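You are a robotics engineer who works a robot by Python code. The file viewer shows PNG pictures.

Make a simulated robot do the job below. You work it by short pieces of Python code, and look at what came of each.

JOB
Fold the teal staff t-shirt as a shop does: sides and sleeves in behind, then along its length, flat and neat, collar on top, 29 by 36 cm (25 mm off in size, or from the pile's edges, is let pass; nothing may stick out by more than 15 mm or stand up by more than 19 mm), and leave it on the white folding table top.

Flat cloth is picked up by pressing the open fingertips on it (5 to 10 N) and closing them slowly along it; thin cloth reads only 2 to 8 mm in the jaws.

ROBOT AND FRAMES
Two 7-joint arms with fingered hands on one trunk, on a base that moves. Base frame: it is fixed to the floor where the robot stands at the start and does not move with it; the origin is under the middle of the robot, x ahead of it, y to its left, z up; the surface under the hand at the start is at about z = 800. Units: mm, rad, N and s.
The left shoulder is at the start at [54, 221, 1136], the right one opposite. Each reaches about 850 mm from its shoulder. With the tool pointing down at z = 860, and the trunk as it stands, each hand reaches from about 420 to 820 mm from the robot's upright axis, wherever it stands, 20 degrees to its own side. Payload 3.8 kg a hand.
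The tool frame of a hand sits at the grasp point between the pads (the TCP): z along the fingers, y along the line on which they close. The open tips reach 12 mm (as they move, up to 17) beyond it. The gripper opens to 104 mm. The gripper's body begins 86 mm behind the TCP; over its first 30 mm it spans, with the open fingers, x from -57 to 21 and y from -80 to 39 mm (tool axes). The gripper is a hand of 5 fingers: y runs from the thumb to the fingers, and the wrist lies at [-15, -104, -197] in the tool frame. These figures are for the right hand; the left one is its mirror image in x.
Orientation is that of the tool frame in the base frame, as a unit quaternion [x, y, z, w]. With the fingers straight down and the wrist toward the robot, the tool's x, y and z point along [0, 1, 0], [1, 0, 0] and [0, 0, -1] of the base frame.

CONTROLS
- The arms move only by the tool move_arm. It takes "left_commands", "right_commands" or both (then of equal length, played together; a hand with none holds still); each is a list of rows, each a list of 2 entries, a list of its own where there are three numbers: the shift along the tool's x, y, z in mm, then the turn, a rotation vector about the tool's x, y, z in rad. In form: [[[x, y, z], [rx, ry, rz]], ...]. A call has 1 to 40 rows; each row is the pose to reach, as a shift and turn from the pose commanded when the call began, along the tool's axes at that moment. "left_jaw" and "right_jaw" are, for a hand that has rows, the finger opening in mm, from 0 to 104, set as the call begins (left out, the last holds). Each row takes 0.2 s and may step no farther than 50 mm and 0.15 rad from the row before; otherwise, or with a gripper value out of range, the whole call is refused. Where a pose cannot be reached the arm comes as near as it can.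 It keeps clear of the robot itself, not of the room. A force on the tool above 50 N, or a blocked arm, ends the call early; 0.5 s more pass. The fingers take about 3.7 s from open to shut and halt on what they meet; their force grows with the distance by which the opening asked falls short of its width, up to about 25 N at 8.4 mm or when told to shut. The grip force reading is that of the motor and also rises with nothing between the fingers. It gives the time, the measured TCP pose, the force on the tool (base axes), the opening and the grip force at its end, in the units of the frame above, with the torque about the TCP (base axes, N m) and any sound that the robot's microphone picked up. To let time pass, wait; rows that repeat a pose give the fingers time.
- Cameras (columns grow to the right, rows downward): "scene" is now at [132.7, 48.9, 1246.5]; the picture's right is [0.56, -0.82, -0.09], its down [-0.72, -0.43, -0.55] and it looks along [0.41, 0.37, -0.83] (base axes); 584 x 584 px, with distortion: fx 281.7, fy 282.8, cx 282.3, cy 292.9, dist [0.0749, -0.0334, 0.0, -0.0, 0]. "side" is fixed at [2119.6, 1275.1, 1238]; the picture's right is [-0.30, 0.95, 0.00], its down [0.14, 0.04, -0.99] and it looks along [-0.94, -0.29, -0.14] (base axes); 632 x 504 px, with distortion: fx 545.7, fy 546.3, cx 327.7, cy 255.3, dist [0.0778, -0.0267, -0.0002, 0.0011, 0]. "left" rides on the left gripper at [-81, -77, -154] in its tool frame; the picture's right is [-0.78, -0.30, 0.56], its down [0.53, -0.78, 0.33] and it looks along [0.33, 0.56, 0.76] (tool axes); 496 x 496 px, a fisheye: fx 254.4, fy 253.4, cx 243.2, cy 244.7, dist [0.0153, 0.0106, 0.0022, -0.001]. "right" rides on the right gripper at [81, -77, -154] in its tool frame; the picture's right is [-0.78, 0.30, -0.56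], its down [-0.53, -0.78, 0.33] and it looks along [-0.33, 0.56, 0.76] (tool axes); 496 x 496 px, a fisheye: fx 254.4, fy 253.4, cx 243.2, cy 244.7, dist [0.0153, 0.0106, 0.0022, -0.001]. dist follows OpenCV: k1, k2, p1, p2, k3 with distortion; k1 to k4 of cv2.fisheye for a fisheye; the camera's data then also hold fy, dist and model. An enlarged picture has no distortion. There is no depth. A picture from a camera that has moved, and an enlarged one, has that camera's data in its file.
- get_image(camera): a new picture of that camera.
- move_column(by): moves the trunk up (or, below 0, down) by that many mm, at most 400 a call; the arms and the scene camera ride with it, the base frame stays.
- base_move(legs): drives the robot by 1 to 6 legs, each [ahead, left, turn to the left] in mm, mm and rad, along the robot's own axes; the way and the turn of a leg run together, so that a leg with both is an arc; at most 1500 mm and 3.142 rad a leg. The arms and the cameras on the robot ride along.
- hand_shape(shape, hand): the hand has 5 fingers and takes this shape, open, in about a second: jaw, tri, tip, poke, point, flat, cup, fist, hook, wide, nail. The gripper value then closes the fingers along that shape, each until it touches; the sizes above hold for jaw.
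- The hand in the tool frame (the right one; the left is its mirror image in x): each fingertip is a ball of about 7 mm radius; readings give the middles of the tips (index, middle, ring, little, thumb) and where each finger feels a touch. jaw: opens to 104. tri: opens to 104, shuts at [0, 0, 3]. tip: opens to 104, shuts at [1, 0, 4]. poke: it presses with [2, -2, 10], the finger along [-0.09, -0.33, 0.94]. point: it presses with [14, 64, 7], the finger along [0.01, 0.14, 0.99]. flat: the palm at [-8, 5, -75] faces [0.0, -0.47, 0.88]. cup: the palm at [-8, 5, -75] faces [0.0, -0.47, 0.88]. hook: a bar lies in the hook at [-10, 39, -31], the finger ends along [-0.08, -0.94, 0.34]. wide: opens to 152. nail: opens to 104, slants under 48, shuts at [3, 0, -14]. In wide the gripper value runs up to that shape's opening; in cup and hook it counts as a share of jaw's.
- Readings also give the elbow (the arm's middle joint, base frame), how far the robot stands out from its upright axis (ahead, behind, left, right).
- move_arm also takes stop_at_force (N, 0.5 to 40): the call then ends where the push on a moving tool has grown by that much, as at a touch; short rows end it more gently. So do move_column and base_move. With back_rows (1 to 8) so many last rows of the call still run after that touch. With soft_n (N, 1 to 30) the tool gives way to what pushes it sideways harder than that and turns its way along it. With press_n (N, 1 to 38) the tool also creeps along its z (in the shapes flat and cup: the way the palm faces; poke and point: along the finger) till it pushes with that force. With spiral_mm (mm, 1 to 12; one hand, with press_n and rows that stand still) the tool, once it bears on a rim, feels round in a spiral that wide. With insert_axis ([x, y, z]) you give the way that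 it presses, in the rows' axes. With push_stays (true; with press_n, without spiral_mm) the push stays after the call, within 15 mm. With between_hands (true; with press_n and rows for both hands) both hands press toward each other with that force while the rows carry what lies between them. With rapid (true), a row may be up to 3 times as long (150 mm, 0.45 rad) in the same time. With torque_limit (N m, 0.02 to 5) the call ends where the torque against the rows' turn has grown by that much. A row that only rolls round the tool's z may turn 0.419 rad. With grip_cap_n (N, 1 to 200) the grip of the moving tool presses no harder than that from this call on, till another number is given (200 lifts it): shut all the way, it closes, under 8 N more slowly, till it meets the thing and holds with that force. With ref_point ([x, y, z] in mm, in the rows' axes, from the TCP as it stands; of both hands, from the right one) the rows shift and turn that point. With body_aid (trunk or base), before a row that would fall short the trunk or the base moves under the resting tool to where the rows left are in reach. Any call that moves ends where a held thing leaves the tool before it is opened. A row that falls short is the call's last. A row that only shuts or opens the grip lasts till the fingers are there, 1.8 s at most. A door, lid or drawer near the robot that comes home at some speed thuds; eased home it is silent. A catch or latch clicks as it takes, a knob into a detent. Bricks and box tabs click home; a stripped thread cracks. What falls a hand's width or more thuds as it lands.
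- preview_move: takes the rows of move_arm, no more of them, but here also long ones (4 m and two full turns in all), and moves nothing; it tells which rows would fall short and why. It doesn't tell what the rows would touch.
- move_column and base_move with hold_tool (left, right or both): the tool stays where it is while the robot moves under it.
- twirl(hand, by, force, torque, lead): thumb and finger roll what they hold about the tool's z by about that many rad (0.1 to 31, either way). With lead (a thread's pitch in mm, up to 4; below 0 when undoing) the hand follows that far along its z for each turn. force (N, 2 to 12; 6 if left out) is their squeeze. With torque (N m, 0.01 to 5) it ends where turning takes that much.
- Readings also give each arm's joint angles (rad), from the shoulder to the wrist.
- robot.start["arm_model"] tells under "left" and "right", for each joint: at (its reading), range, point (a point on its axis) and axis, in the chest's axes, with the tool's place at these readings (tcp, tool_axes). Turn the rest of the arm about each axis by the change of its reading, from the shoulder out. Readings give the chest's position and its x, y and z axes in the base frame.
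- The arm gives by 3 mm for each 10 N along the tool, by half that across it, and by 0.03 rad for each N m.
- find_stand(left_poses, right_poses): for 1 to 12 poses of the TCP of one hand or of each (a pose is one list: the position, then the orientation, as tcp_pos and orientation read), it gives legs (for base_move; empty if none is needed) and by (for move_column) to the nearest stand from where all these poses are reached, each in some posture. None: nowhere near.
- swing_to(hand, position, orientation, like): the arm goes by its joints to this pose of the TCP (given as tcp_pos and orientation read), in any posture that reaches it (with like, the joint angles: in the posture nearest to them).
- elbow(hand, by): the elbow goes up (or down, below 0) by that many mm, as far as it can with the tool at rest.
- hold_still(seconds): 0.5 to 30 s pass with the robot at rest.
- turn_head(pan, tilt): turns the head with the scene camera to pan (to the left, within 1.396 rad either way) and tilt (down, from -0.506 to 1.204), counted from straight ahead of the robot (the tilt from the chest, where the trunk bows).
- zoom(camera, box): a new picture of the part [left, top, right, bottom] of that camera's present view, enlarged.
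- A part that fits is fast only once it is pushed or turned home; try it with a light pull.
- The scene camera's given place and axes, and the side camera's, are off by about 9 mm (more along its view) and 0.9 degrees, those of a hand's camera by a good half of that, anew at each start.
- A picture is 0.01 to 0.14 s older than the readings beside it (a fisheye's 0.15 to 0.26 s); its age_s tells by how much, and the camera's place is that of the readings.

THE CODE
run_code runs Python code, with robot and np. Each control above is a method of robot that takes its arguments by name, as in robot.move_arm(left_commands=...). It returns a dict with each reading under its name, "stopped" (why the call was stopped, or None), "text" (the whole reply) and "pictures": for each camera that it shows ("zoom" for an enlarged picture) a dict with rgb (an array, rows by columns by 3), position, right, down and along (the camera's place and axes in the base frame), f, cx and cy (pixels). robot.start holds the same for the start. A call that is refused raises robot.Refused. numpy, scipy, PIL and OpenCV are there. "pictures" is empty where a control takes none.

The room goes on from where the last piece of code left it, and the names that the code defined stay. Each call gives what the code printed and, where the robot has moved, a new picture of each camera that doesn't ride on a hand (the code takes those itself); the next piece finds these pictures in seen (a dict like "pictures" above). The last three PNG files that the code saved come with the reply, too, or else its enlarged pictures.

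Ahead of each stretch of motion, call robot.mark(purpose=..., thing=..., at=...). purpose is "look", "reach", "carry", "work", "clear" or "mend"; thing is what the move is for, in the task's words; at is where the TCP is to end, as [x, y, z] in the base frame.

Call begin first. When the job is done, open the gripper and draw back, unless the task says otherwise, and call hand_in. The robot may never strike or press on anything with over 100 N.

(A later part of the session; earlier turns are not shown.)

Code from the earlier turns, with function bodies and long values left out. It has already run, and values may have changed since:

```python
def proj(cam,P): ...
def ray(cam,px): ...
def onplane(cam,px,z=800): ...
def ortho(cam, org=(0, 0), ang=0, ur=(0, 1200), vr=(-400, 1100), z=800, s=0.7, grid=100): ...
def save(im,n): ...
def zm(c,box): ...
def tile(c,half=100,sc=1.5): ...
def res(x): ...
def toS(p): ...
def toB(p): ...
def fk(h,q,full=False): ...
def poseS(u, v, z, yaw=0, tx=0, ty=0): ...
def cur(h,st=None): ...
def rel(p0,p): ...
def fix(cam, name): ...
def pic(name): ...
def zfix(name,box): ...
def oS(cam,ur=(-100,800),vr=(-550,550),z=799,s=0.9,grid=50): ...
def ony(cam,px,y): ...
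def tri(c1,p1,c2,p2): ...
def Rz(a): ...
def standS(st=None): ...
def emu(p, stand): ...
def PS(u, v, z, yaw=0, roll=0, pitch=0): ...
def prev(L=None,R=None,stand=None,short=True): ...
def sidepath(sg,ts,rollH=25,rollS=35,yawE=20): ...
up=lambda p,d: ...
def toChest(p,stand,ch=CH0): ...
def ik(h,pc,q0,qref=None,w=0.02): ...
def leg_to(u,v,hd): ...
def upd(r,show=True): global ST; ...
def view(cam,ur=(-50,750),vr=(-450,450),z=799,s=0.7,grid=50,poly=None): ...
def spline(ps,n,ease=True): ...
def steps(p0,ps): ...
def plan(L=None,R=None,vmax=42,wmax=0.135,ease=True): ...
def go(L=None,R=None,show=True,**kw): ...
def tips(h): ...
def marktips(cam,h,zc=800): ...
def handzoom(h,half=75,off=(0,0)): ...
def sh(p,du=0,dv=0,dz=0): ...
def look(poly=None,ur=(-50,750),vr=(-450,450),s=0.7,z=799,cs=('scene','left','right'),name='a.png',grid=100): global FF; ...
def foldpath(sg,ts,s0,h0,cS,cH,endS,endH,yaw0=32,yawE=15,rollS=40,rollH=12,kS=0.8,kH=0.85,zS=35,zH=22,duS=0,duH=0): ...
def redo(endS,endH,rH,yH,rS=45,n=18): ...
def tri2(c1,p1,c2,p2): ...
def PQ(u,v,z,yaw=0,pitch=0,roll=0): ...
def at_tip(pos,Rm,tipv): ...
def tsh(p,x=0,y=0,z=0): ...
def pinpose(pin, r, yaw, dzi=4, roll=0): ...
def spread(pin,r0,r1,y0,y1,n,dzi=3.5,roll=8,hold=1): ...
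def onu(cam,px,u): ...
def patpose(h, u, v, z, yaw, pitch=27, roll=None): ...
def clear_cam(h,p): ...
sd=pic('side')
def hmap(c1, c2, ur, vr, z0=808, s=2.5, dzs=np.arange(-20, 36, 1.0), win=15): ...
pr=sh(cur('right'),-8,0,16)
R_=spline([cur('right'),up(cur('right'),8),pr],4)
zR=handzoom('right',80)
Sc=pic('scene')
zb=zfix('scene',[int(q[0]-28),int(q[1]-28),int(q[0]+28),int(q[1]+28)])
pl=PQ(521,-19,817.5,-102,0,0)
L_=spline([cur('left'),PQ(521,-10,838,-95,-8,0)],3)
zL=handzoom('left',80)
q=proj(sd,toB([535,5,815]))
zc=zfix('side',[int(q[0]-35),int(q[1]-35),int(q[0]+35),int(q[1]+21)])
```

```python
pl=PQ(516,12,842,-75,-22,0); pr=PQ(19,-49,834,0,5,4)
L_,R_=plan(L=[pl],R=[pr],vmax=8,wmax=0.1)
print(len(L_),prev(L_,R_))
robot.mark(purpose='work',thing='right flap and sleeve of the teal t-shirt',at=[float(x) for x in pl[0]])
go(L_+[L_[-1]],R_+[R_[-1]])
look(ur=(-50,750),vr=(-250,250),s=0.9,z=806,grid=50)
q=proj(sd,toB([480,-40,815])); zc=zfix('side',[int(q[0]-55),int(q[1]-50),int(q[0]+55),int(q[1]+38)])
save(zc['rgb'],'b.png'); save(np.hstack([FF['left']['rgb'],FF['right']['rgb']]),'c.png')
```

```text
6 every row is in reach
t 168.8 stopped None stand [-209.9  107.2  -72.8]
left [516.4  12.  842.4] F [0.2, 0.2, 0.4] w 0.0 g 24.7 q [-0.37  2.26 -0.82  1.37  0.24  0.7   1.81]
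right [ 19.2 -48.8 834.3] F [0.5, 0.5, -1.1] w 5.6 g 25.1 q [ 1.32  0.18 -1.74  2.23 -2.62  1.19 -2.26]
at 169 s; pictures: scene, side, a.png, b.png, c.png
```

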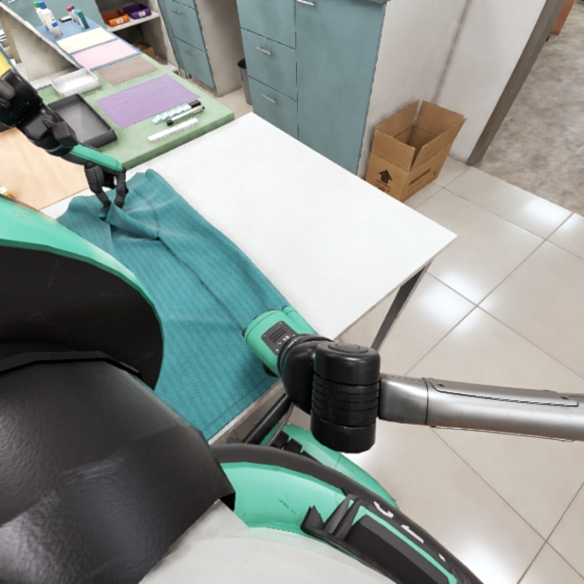

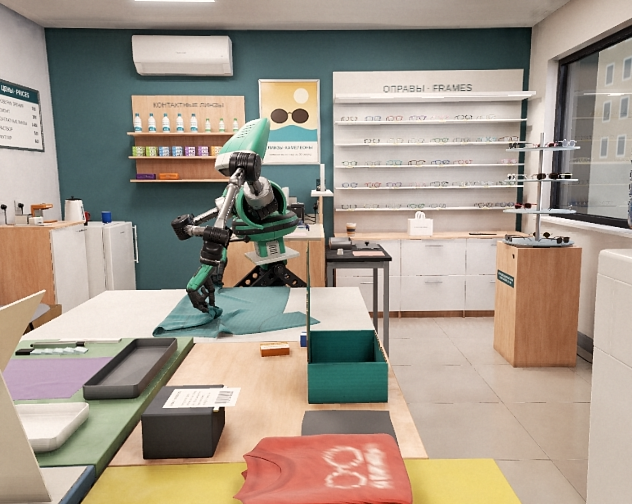

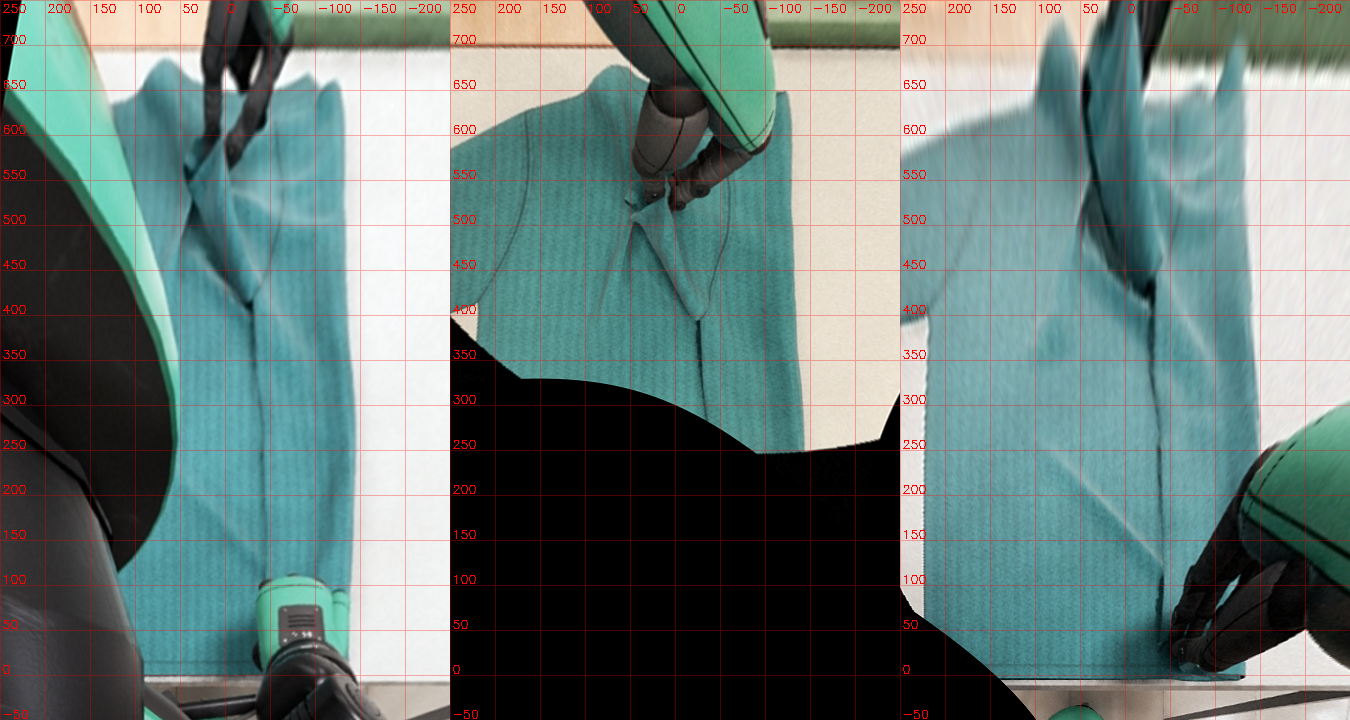

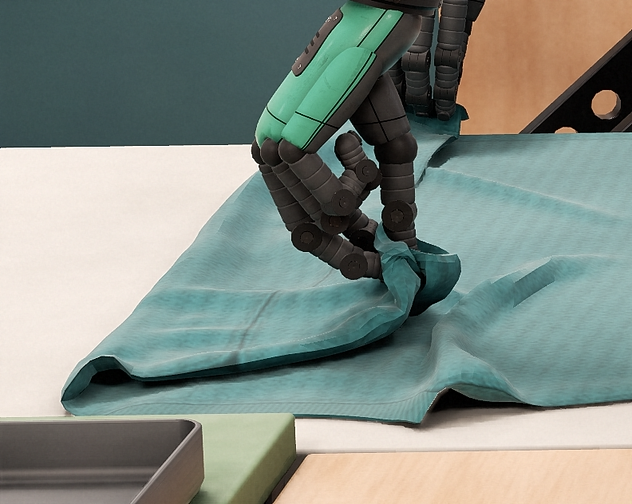

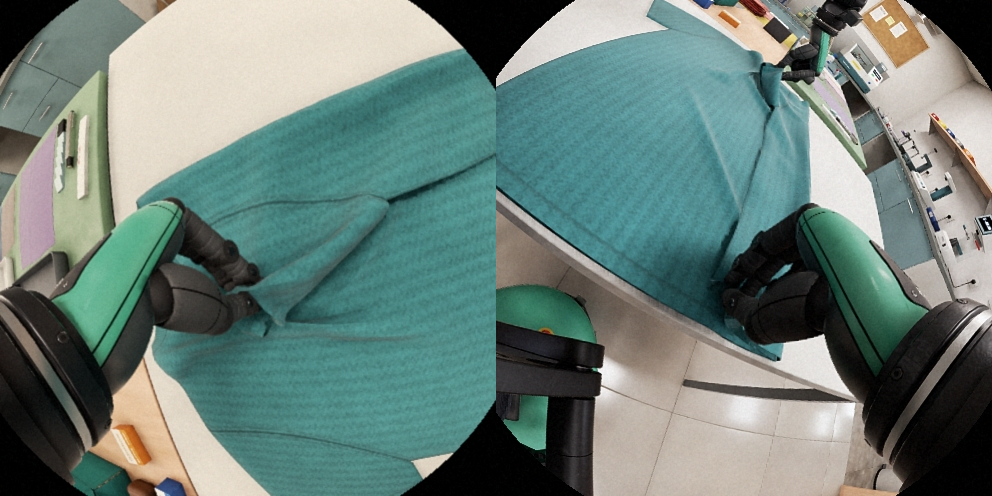

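```python
Lk=[PQ(516,-25,878,-77,-15,0),PQ(516,-85,912,-80,-5,0),PQ(517,-170,922,-82,5,0)]
Rk=[PQ(22,-75,856,0,5,-5),PQ(23,-115,874,0,5,-15),PQ(24,-168,878,0,5,-25)]
L_,R_=plan(L=Lk,R=Rk,vmax=26,wmax=0.1)
print(len(L_),prev(L_,R_))
robot.mark(purpose='mend',thing='right flap and sleeve of the teal t-shirt',at=[float(x) for x in Lk[-1][0]])
go(L_+[L_[-1]],R_+[R_[-1]])
look(ur=(-50,750),vr=(-300,250),s=0.85,z=799,grid=50)
q=proj(sd,toB([480,-100,840])); zc=zfix('side',[int(q[0]-70),int(q[1]-60),int(q[0]+70),int(q[1]+52)])
save(zc['rgb'],'b.png'); save(np.hstack([FF['left']['rgb'],FF['right']['rgb']]),'c.png')
```

```text
11 every row is in reach
t 172.8 stopped None stand [-209.9  107.2  -72.8]
left [ 517.8 -169.9  922. ] F [0.4, 0.0, 0.0] w 0.0 g 24.7 q [-0.24  2.19 -0.52  1.32  0.32  0.62  1.71]
right [  23.4 -168.9  877.7] F [0.4, 0.8, -0.9] w 5.6 g 25.6 q [ 2.34  0.   -2.46  1.87 -2.27 -0.36 -1.58]
at 173 s; pictures: scene, side, a.png, b.png, c.png
```

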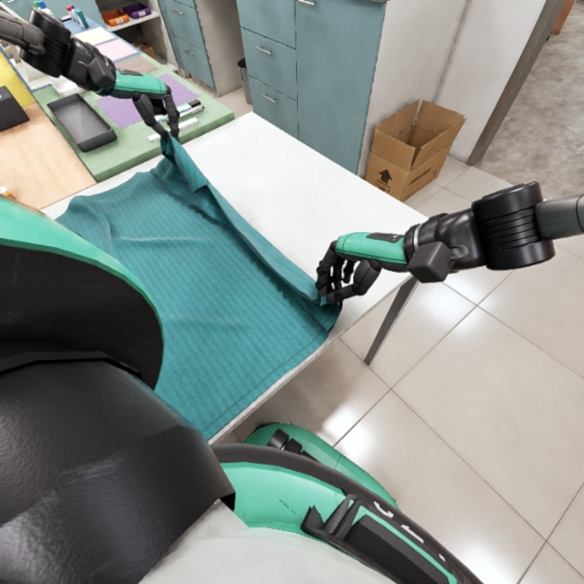

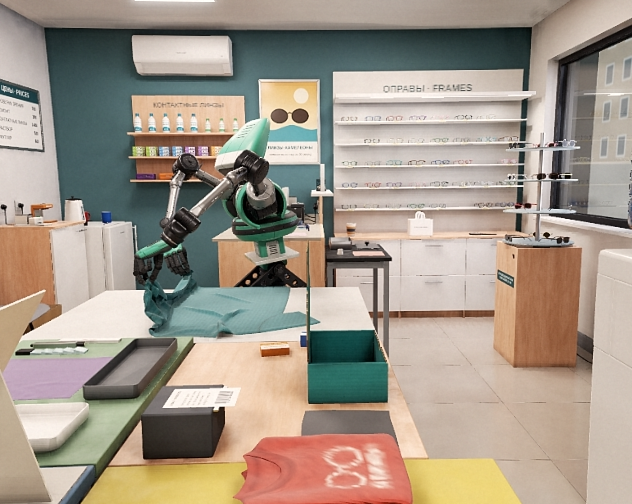

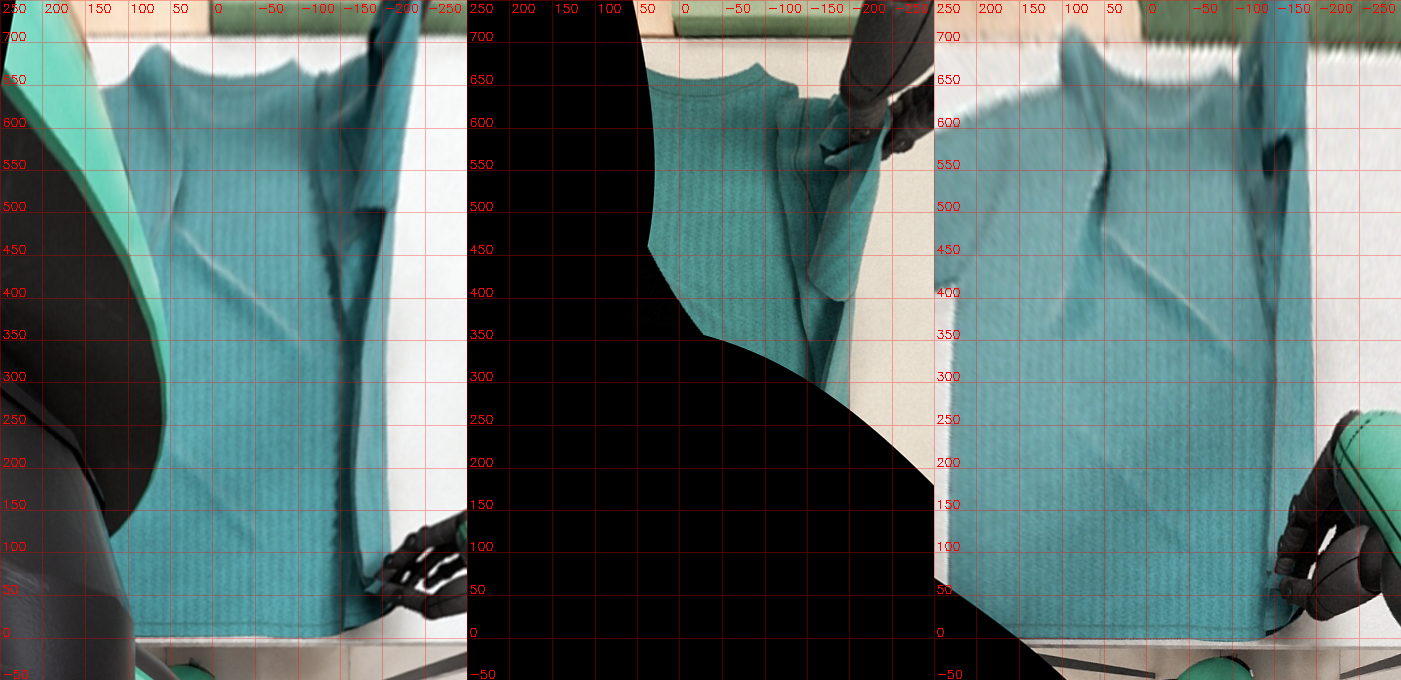

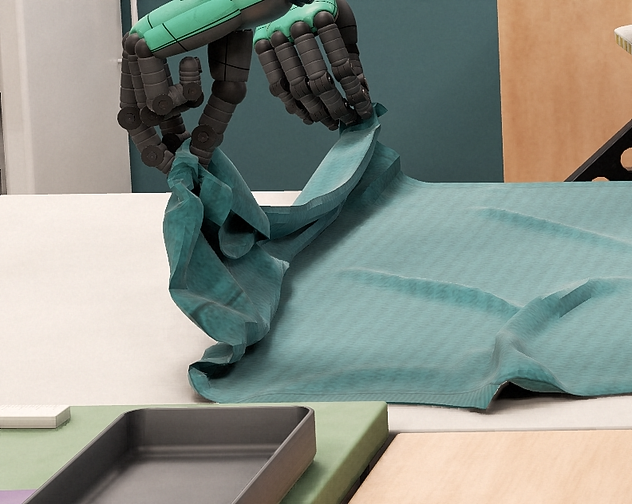

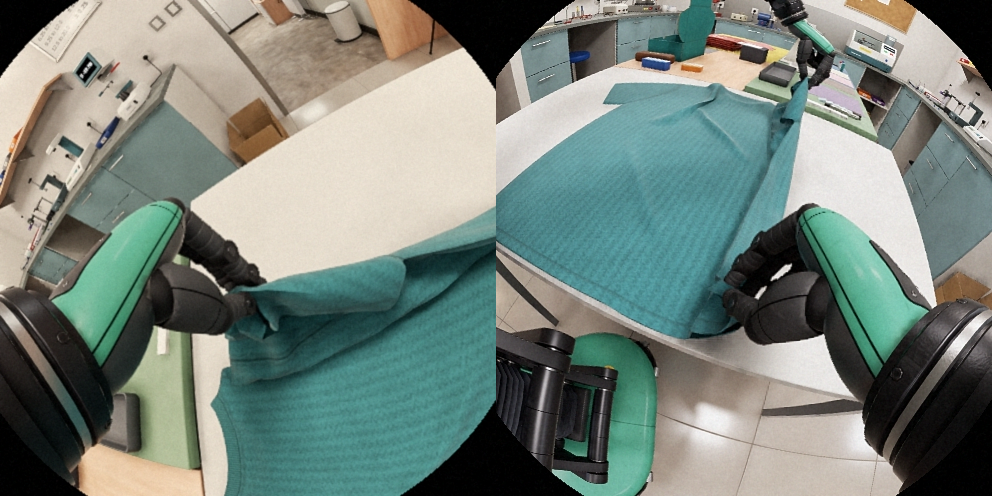

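```python
Lk=[PQ(517,-195,936,-82,8,0),PQ(514,-232,918,-84,14,0),PQ(512,-262,885,-86,20,0)]
Rk=[PQ(24,-198,858,0,5,-25)]
L_,R_=plan(L=Lk,R=Rk,vmax=24,wmax=0.1)
print(len(L_),prev(L_,R_))
robot.mark(purpose='mend',thing='right flap and sleeve of the teal t-shirt',at=[float(x) for x in Lk[-1][0]])
go(L_+[L_[-1]],R_+[R_[-1]])
look(ur=(-50,750),vr=(-330,250),s=0.8,z=799,grid=50)
q=proj(sd,toB([480,-130,830])); zc=zfix('side',[int(q[0]-70),int(q[1]-60),int(q[0]+70),int(q[1]+52)])
save(zc['rgb'],'b.png'); save(np.hstack([FF['left']['rgb'],FF['right']['rgb']]),'c.png')
```

```text
7 every row is in reach
t 175.4 stopped None stand [-209.9  107.2  -72.8]
left [ 511.7 -261.9  884.6] F [-0.5, 0.1, -0.1] w 0.0 g 25.1 q [-0.68  1.95  0.08  1.14  0.4   0.56  1.45]
right [  24.5 -197.5  858.2] F [0.4, 0.8, -0.7] w 5.6 g 25.1 q [ 2.26  0.   -2.5   1.76 -2.36 -0.41 -1.54]
at 176 s; pictures: scene, side, a.png, b.png, c.png
```

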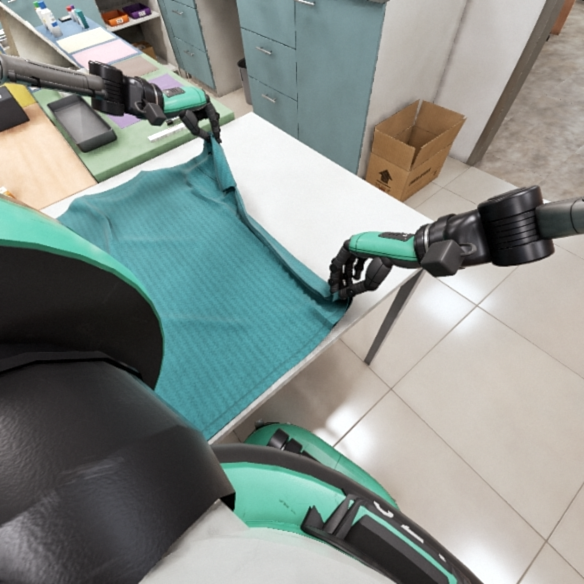

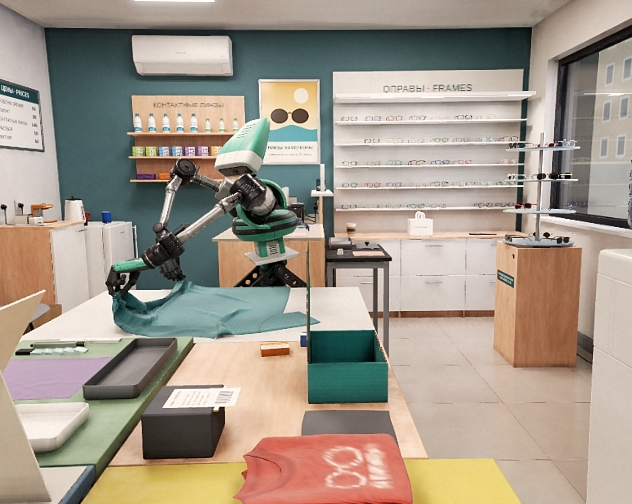

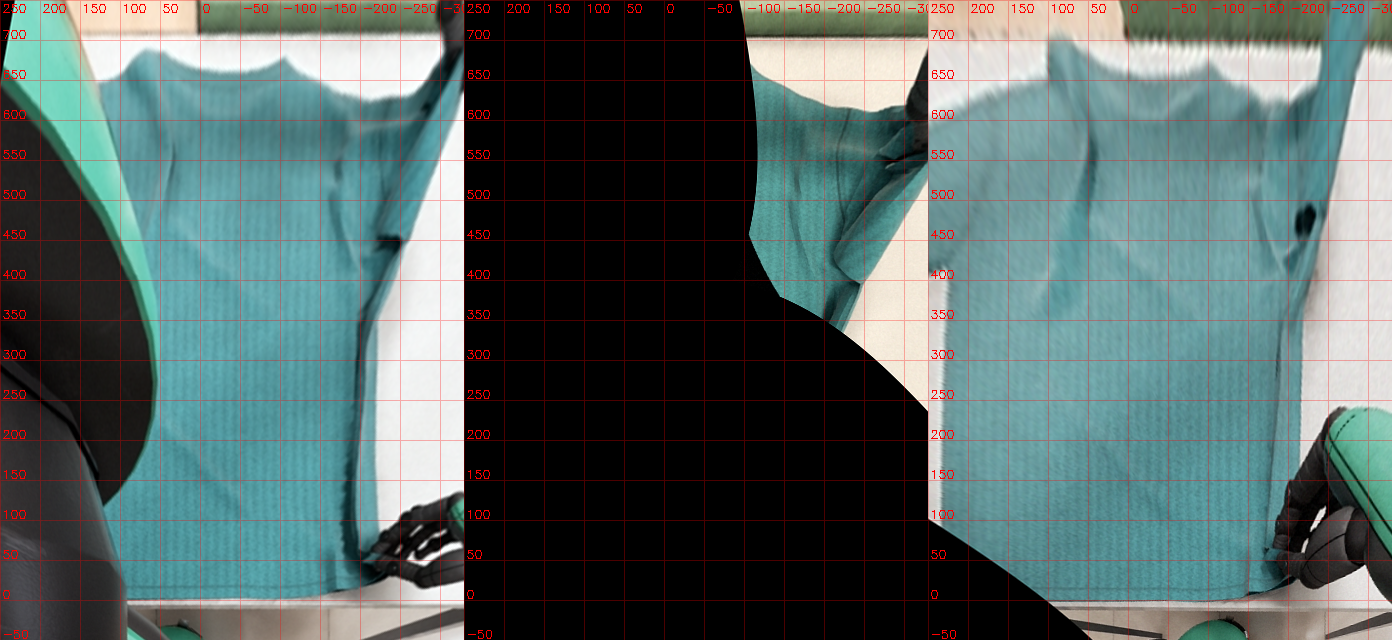

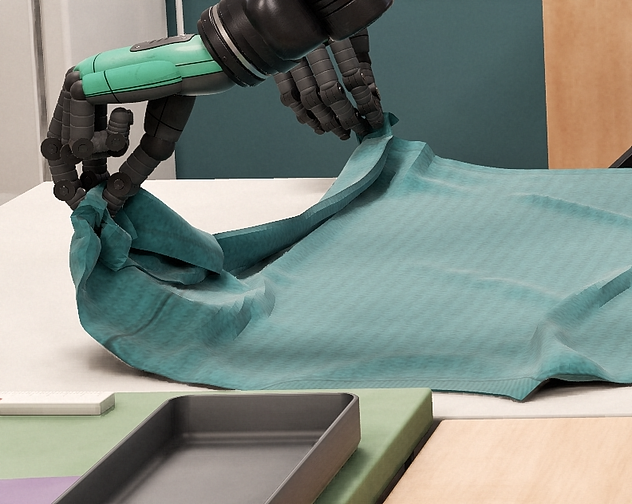

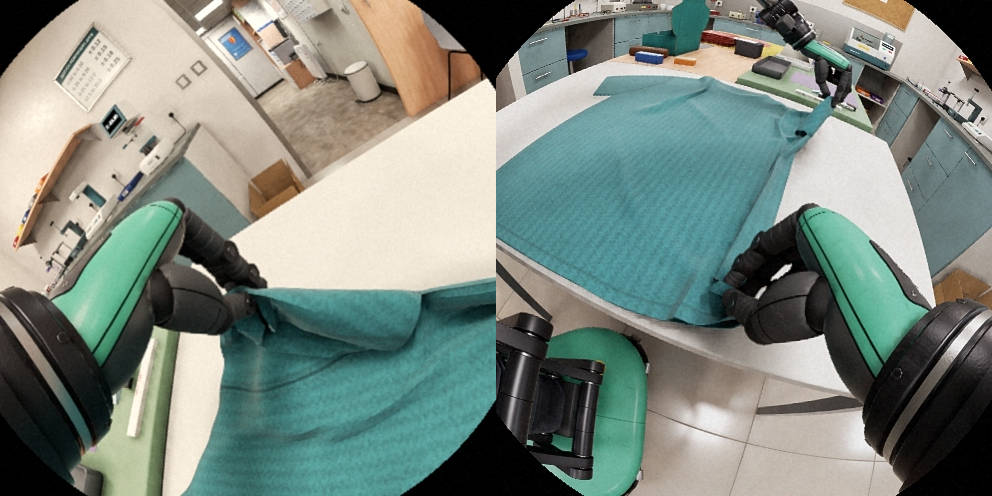

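```python
Lk=[PQ(513,-226,909,-84,12,0),PQ(513,-163,924,-80,-3,0),PQ(514,-103,904,-75,-20,0),PQ(515,-68,868,-72,-32,0),PQ(516,-54,846,-70,-38,0)]
Rk=[PQ(21,-163,872,0,5,-17),PQ(19,-130,860,0,5,-5),PQ(19,-113,842,0,5,4),PQ(19,-109,830,0,5,8)]
L_,R_=plan(L=Lk,R=Rk,vmax=30,wmax=0.11)
print(len(L_),prev(L_,R_))
robot.mark(purpose='work',thing='right flap and sleeve of the teal t-shirt',at=[float(x) for x in Lk[-1][0]])
go(L_+[L_[-1]],R_+[R_[-1]])
look(ur=(-50,750),vr=(-280,280),s=0.8,z=805,grid=50)
q=proj(sd,toB([480,-80,820])); zc=zfix('side',[int(q[0]-60),int(q[1]-55),int(q[0]+60),int(q[1]+41)])
save(zc['rgb'],'b.png'); save(np.hstack([FF['left']['rgb'],FF['right']['rgb']]),'c.png')
```

```text
13 every row is in reach
t 178.8 stopped None stand [-209.9  107.2  -72.8]
left [514.9 -53.3 845.7] F [0.7, 0.5, 0.7] w 0.0 g 24.9 q [-0.8   2.35 -0.48  1.02  0.01  0.98  2.3 ]
right [  19.4 -108.6  830.2] F [0.0, 0.1, -0.8] w 5.6 g 25.1 q [ 1.9   0.1  -2.06  2.19 -2.57  0.82 -1.85]
at 179 s; pictures: scene, side, a.png, b.png, c.png
```

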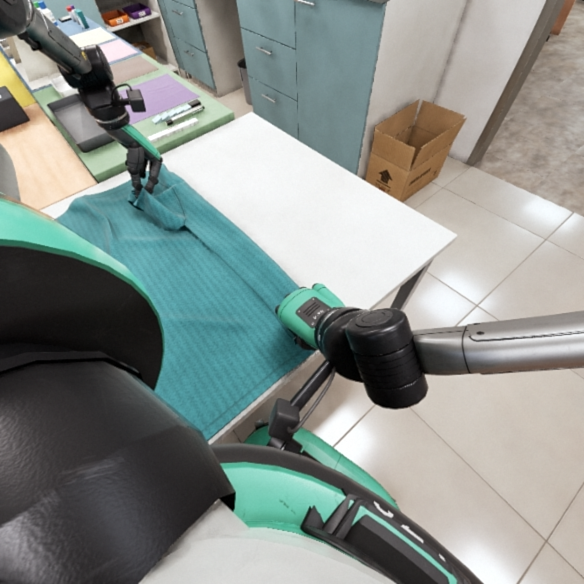

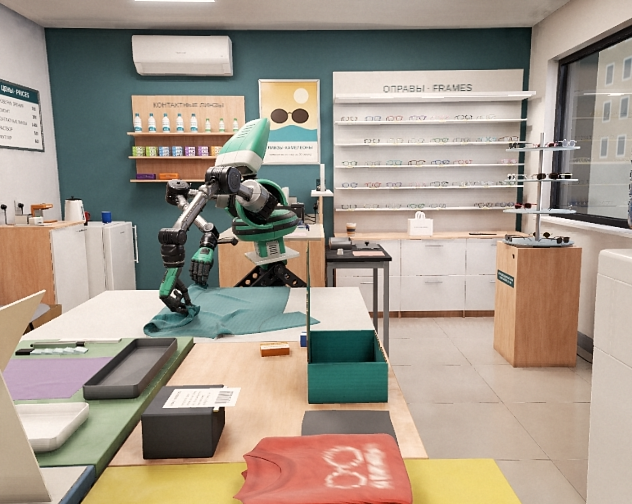

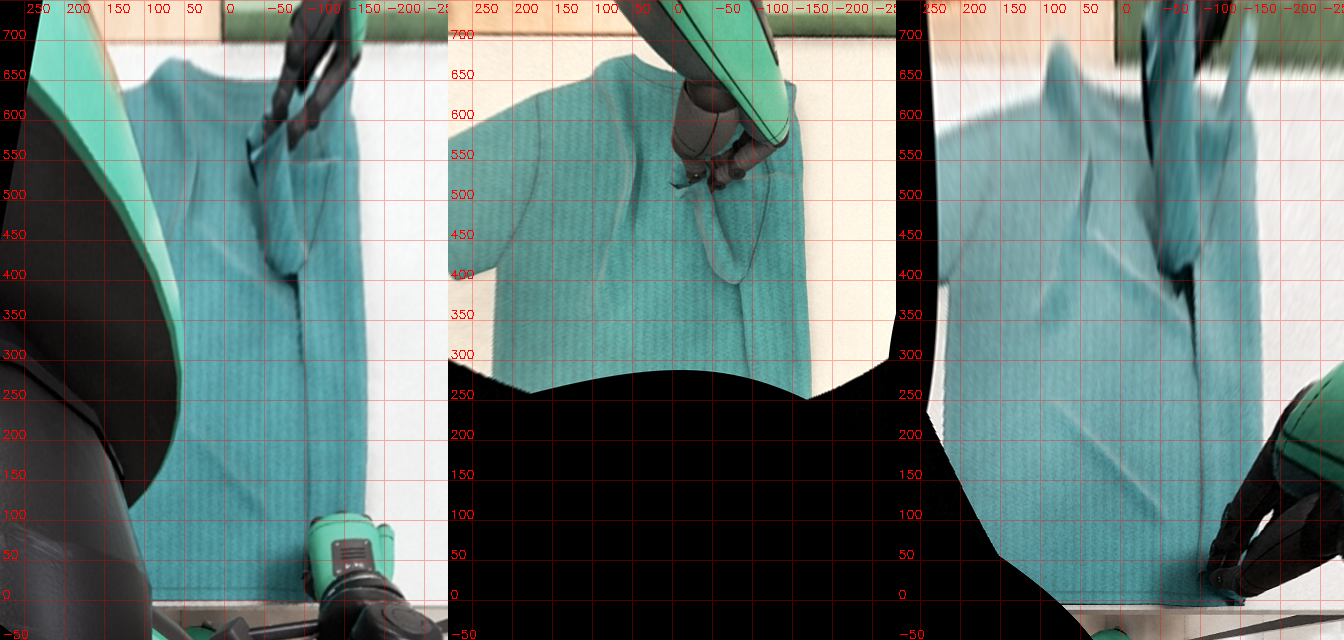

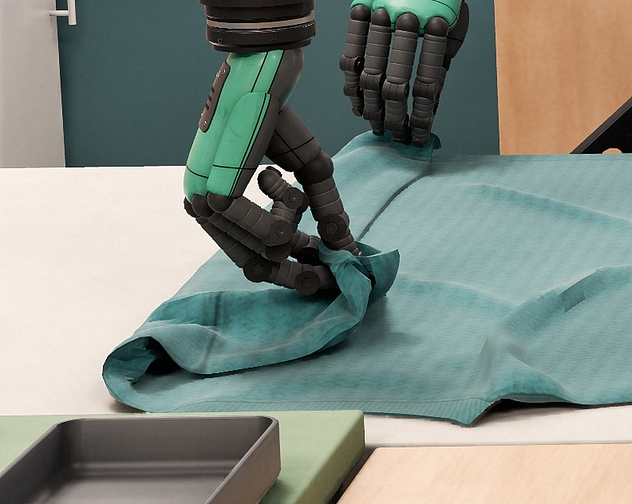

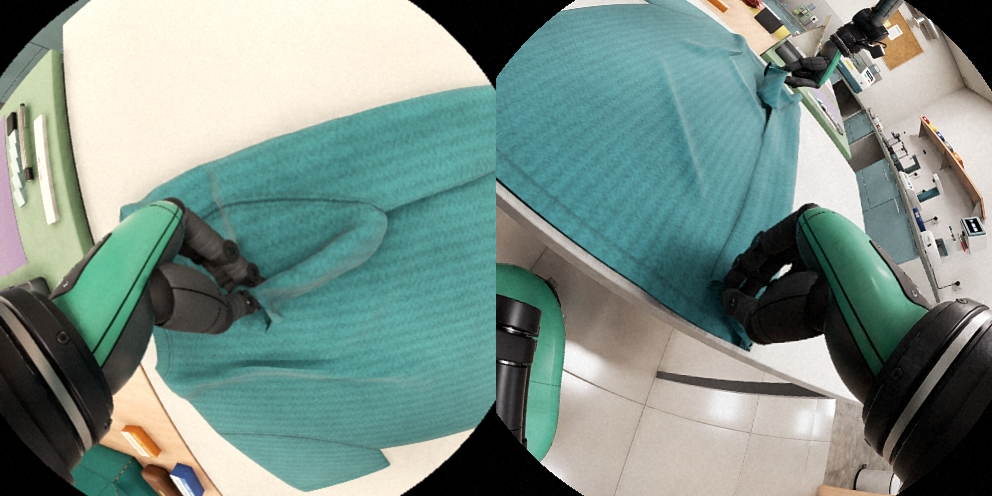

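```python
pl=PQ(512,-38,826,-68,-22,0); pr=PQ(20,-97,820,0,5,6)
L_,R_=plan(L=[PQ(512,-42,839,-69,-32,0),pl],R=[pr],vmax=10,wmax=0.1)
print(len(L_),prev(L_,R_))
robot.mark(purpose='work',thing='right flap and sleeve of the teal t-shirt',at=[float(x) for x in pl[0]])
go(L_+[L_[-1]],R_+[R_[-1]])
look(ur=(-50,750),vr=(-280,280),s=0.8,z=805,grid=50)
q=proj(sd,toB([480,-80,820])); zc=zfix('side',[int(q[0]-60),int(q[1]-55),int(q[0]+60),int(q[1]+41)])
save(zc['rgb'],'b.png'); save(np.hstack([handzoom('left',110)['rgb'],handzoom('right',80)['rgb']]),'c.png')
```

```text
4 every row is in reach
t 180.3 stopped None stand [-209.9  107.2  -72.8]
left [512.4 -39.  826.1] F [0.2, 0.3, 0.3] w 0.0 g 24.8 q [-0.46  2.23 -0.63  1.33  0.04  0.63  2.15]
right [ 20.1 -97.7 819.4] F [-0.1, 0.5, -0.3] w 5.6 g 25.3 q [ 1.75  0.14 -2.    2.18 -2.58  0.87 -1.97]
at 180 s; pictures: scene, side, a.png, b.png, c.png
```

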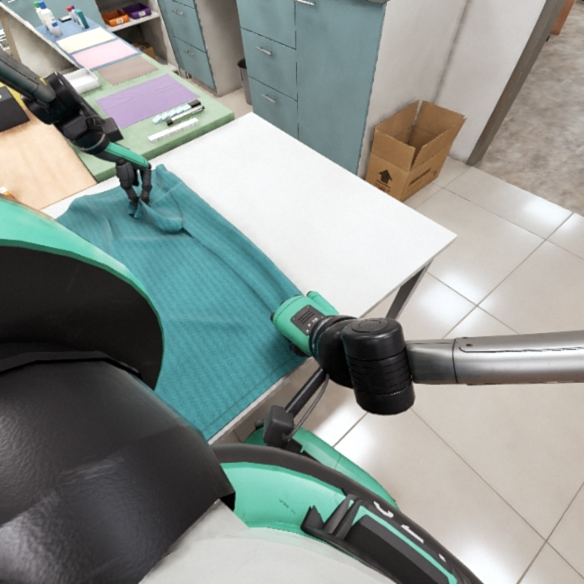

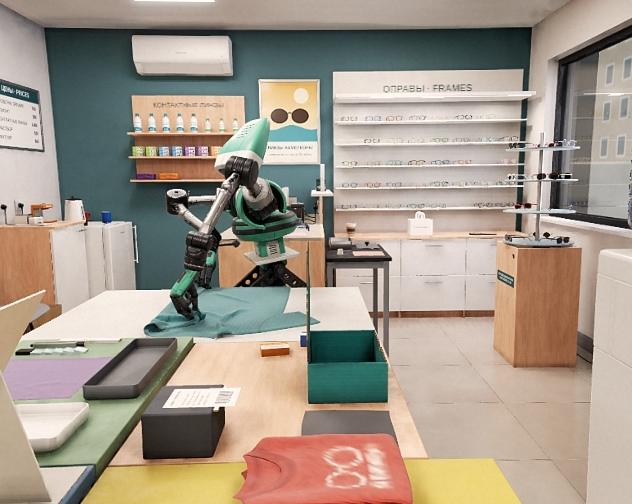

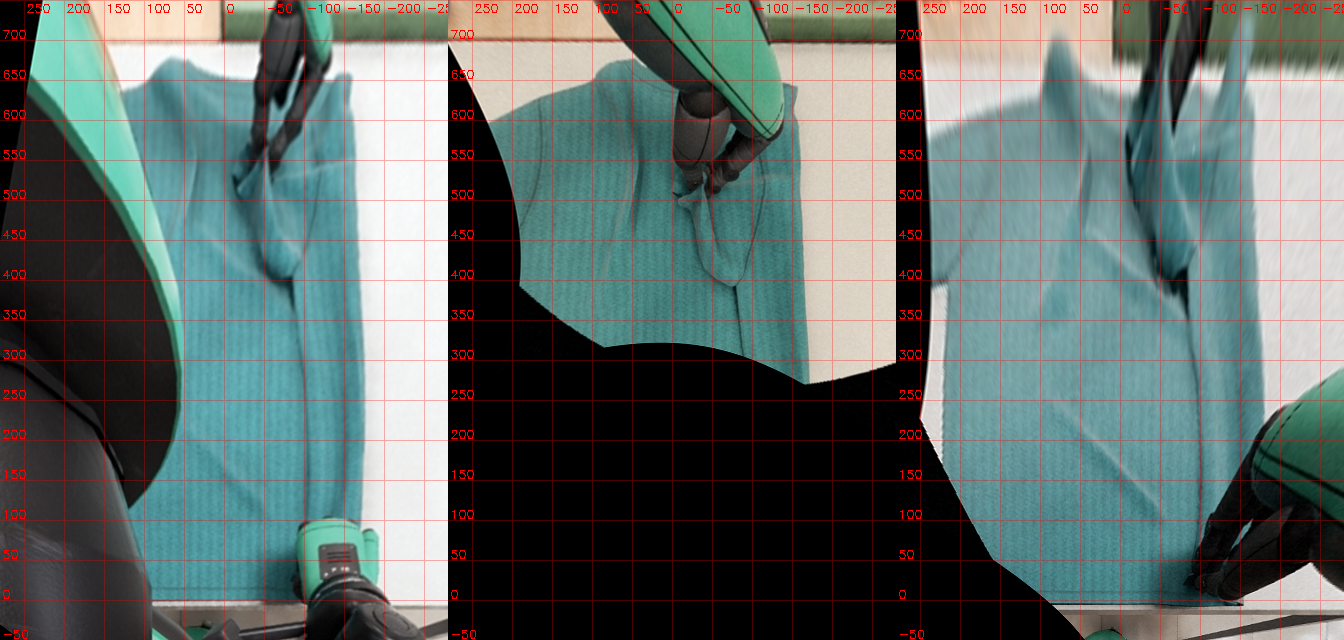

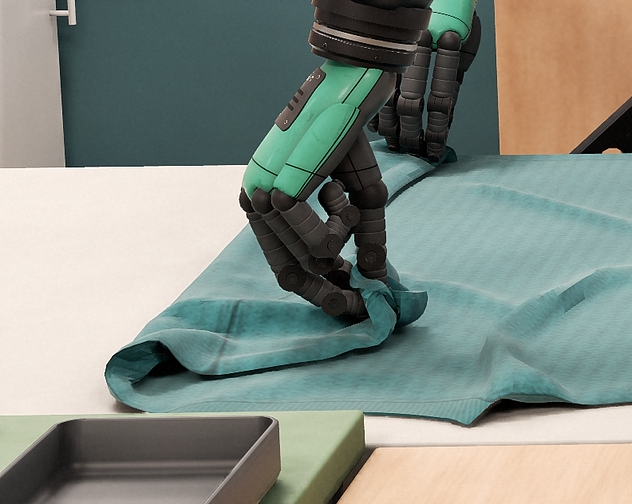

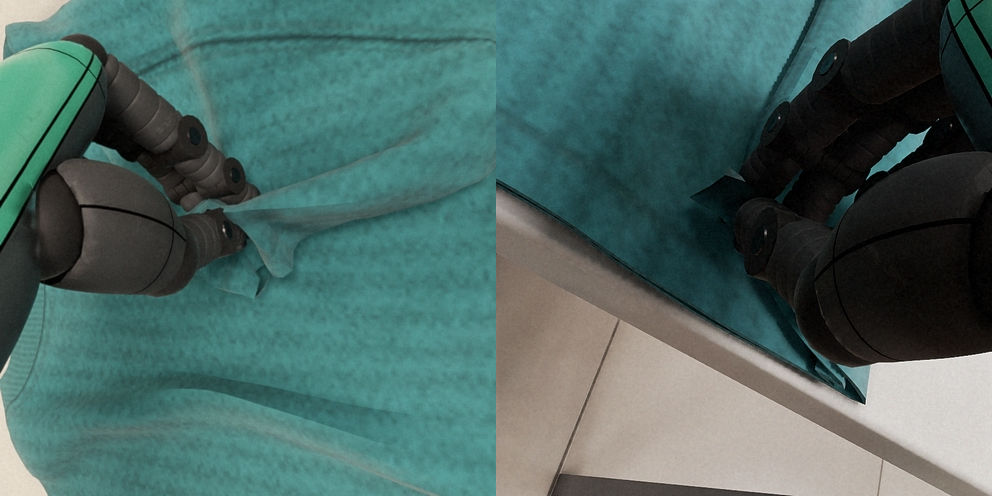

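```python
pl=PQ(507,-35,826,-38,-18,0); pr=PQ(17,-96,820,0,5,6)
L_,R_=plan(L=[pl],R=[pr],vmax=10,wmax=0.13)
print(len(L_),prev(L_,R_))
go(L_+[L_[-1]],R_+[R_[-1]])
look(ur=(-50,750),vr=(-280,280),s=0.8,z=805,grid=50)
q=proj(sd,toB([520,-80,820])); zc=zfix('side',[int(q[0]-50),int(q[1]-45),int(q[0]+50),int(q[1]+35)])
save(zc['rgb'],'b.png'); save(np.hstack([FF['left']['rgb'],handzoom('left',110)['rgb']]),'c.png')
```

```text
6 every row is in reach
t 182.3 stopped None stand [-209.9  107.2  -72.8]
left [507.1 -34.3 825.8] F [0.3, 0.2, 0.1] w 0.0 g 25.4 q [-0.45  2.36 -0.75  1.51  0.24  0.39  2.51]
right [ 16.8 -95.8 819.6] F [0.3, 0.4, -0.8] w 5.6 g 24.9 q [ 1.75  0.16 -2.    2.19 -2.6   0.87 -1.96]
at 182 s; pictures: scene, side, a.png, b.png, c.png
```

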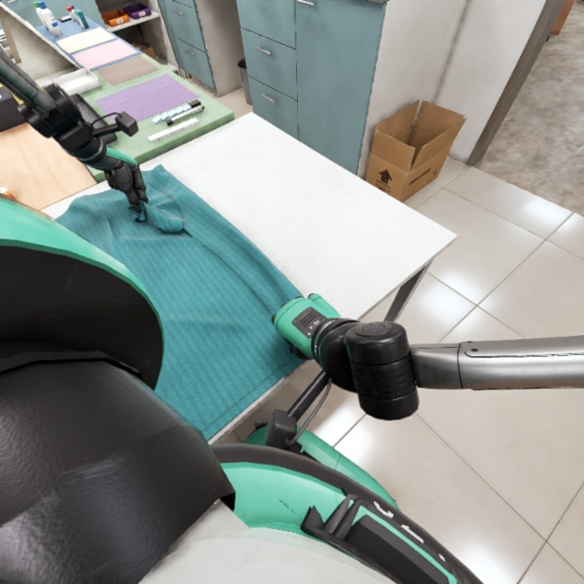

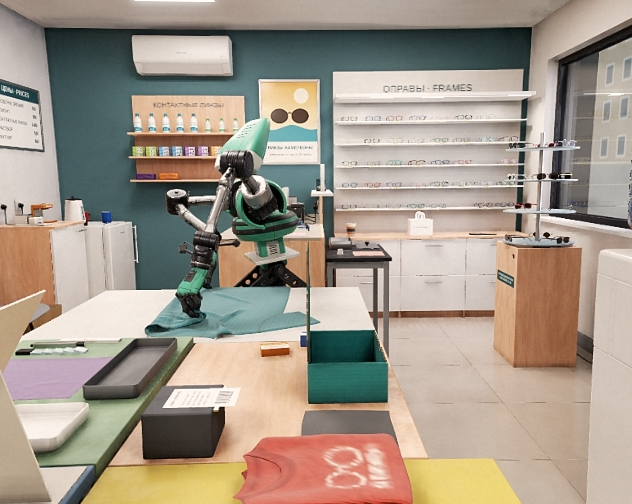

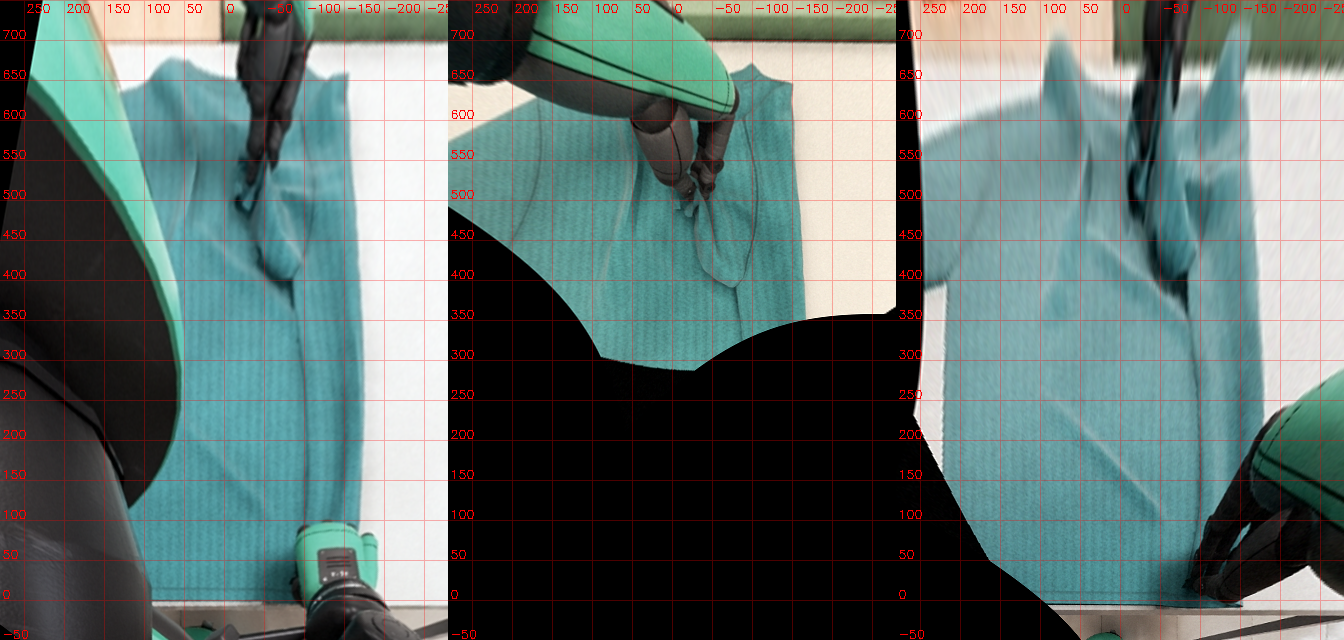

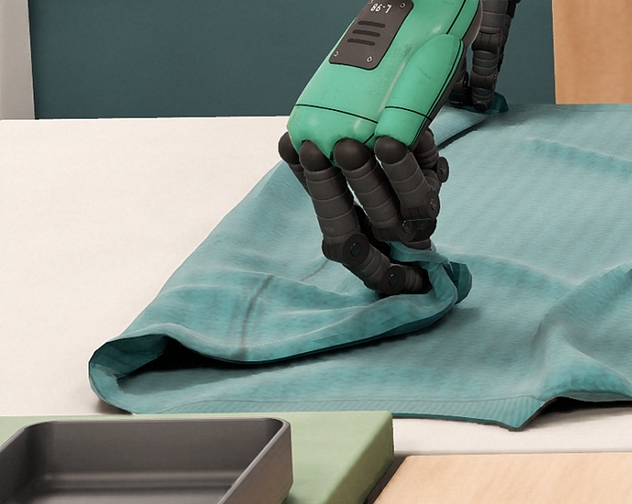

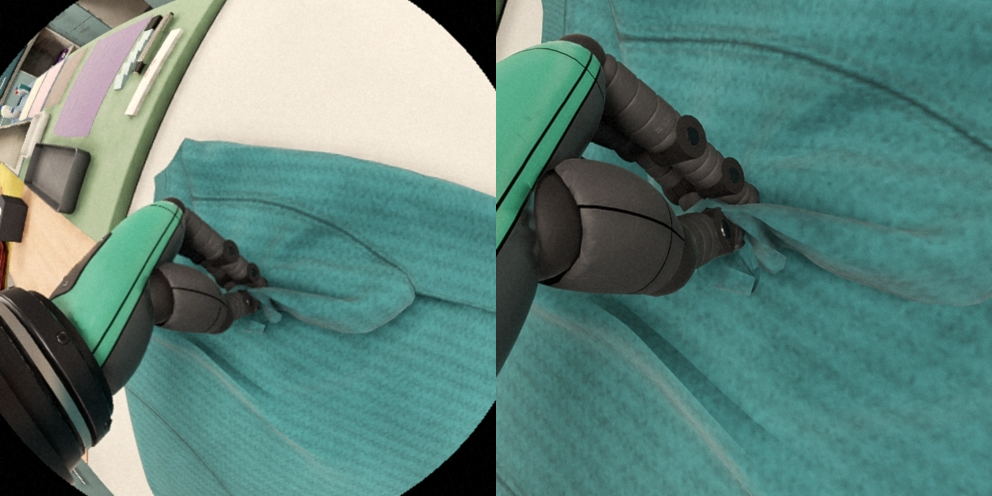

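```python
yl=-55; d=np.array([np.cos(np.radians(yl)),np.sin(np.radians(yl))])
pl=PQ(507-16*d[0],-34-16*d[1],826,yl,-8,0); pr=PQ(7,-96,821,0,5,6)
L_=spline([cur('left'),pl],6,False); R_=spline([cur('right'),pr],4,False); R_+=[R_[-1]]*2
pl2=PQ(490,-8,890,-55,0,0); pr2=PQ(-5,-100,885,0,3,3)
L_+=spline([pl,sh(pl,-3,5,18),pl2],4); R_+=spline([pr,sh(pr,-7,0,15),pr2],4)
print(prev(L_,R_))
robot.mark(purpose='clear',thing='right flap and sleeve of the teal t-shirt',at=[float(x) for x in pl2[0]])
go(L_+[L_[-1]],R_+[R_[-1]],left_jaw=32,right_jaw=28)
look(ur=(-50,750),vr=(-280,280),s=0.8,z=805,grid=50)
q=proj(sd,toB([520,-60,820])); zc=zfix('side',[int(q[0]-50),int(q[1]-45),int(q[0]+50),int(q[1]+35)])
save(zc['rgb'],'b.png'); save(np.hstack([handzoom('left',110,(20,30))['rgb'],handzoom('right',110,(10,30))['rgb']]),'c.png')
```

```text
every row is in reach
t 184.9 stopped None stand [-209.9  107.2  -72.8]
left [489.7  -7.9 890.3] F [0.2, -0.1, 0.2] w 34.3 g 0.1 q [ 0.36  2.3  -1.15  1.82  0.15  0.24  1.98]
right [ -5.1 -99.5 885.8] F [0.3, 0.2, -0.7] w 29.0 g 0.0 q [ 1.93  0.26 -1.89  2.3  -2.27  0.83 -2.06]
at 185 s; pictures: scene, side, a.png, b.png, c.png
```

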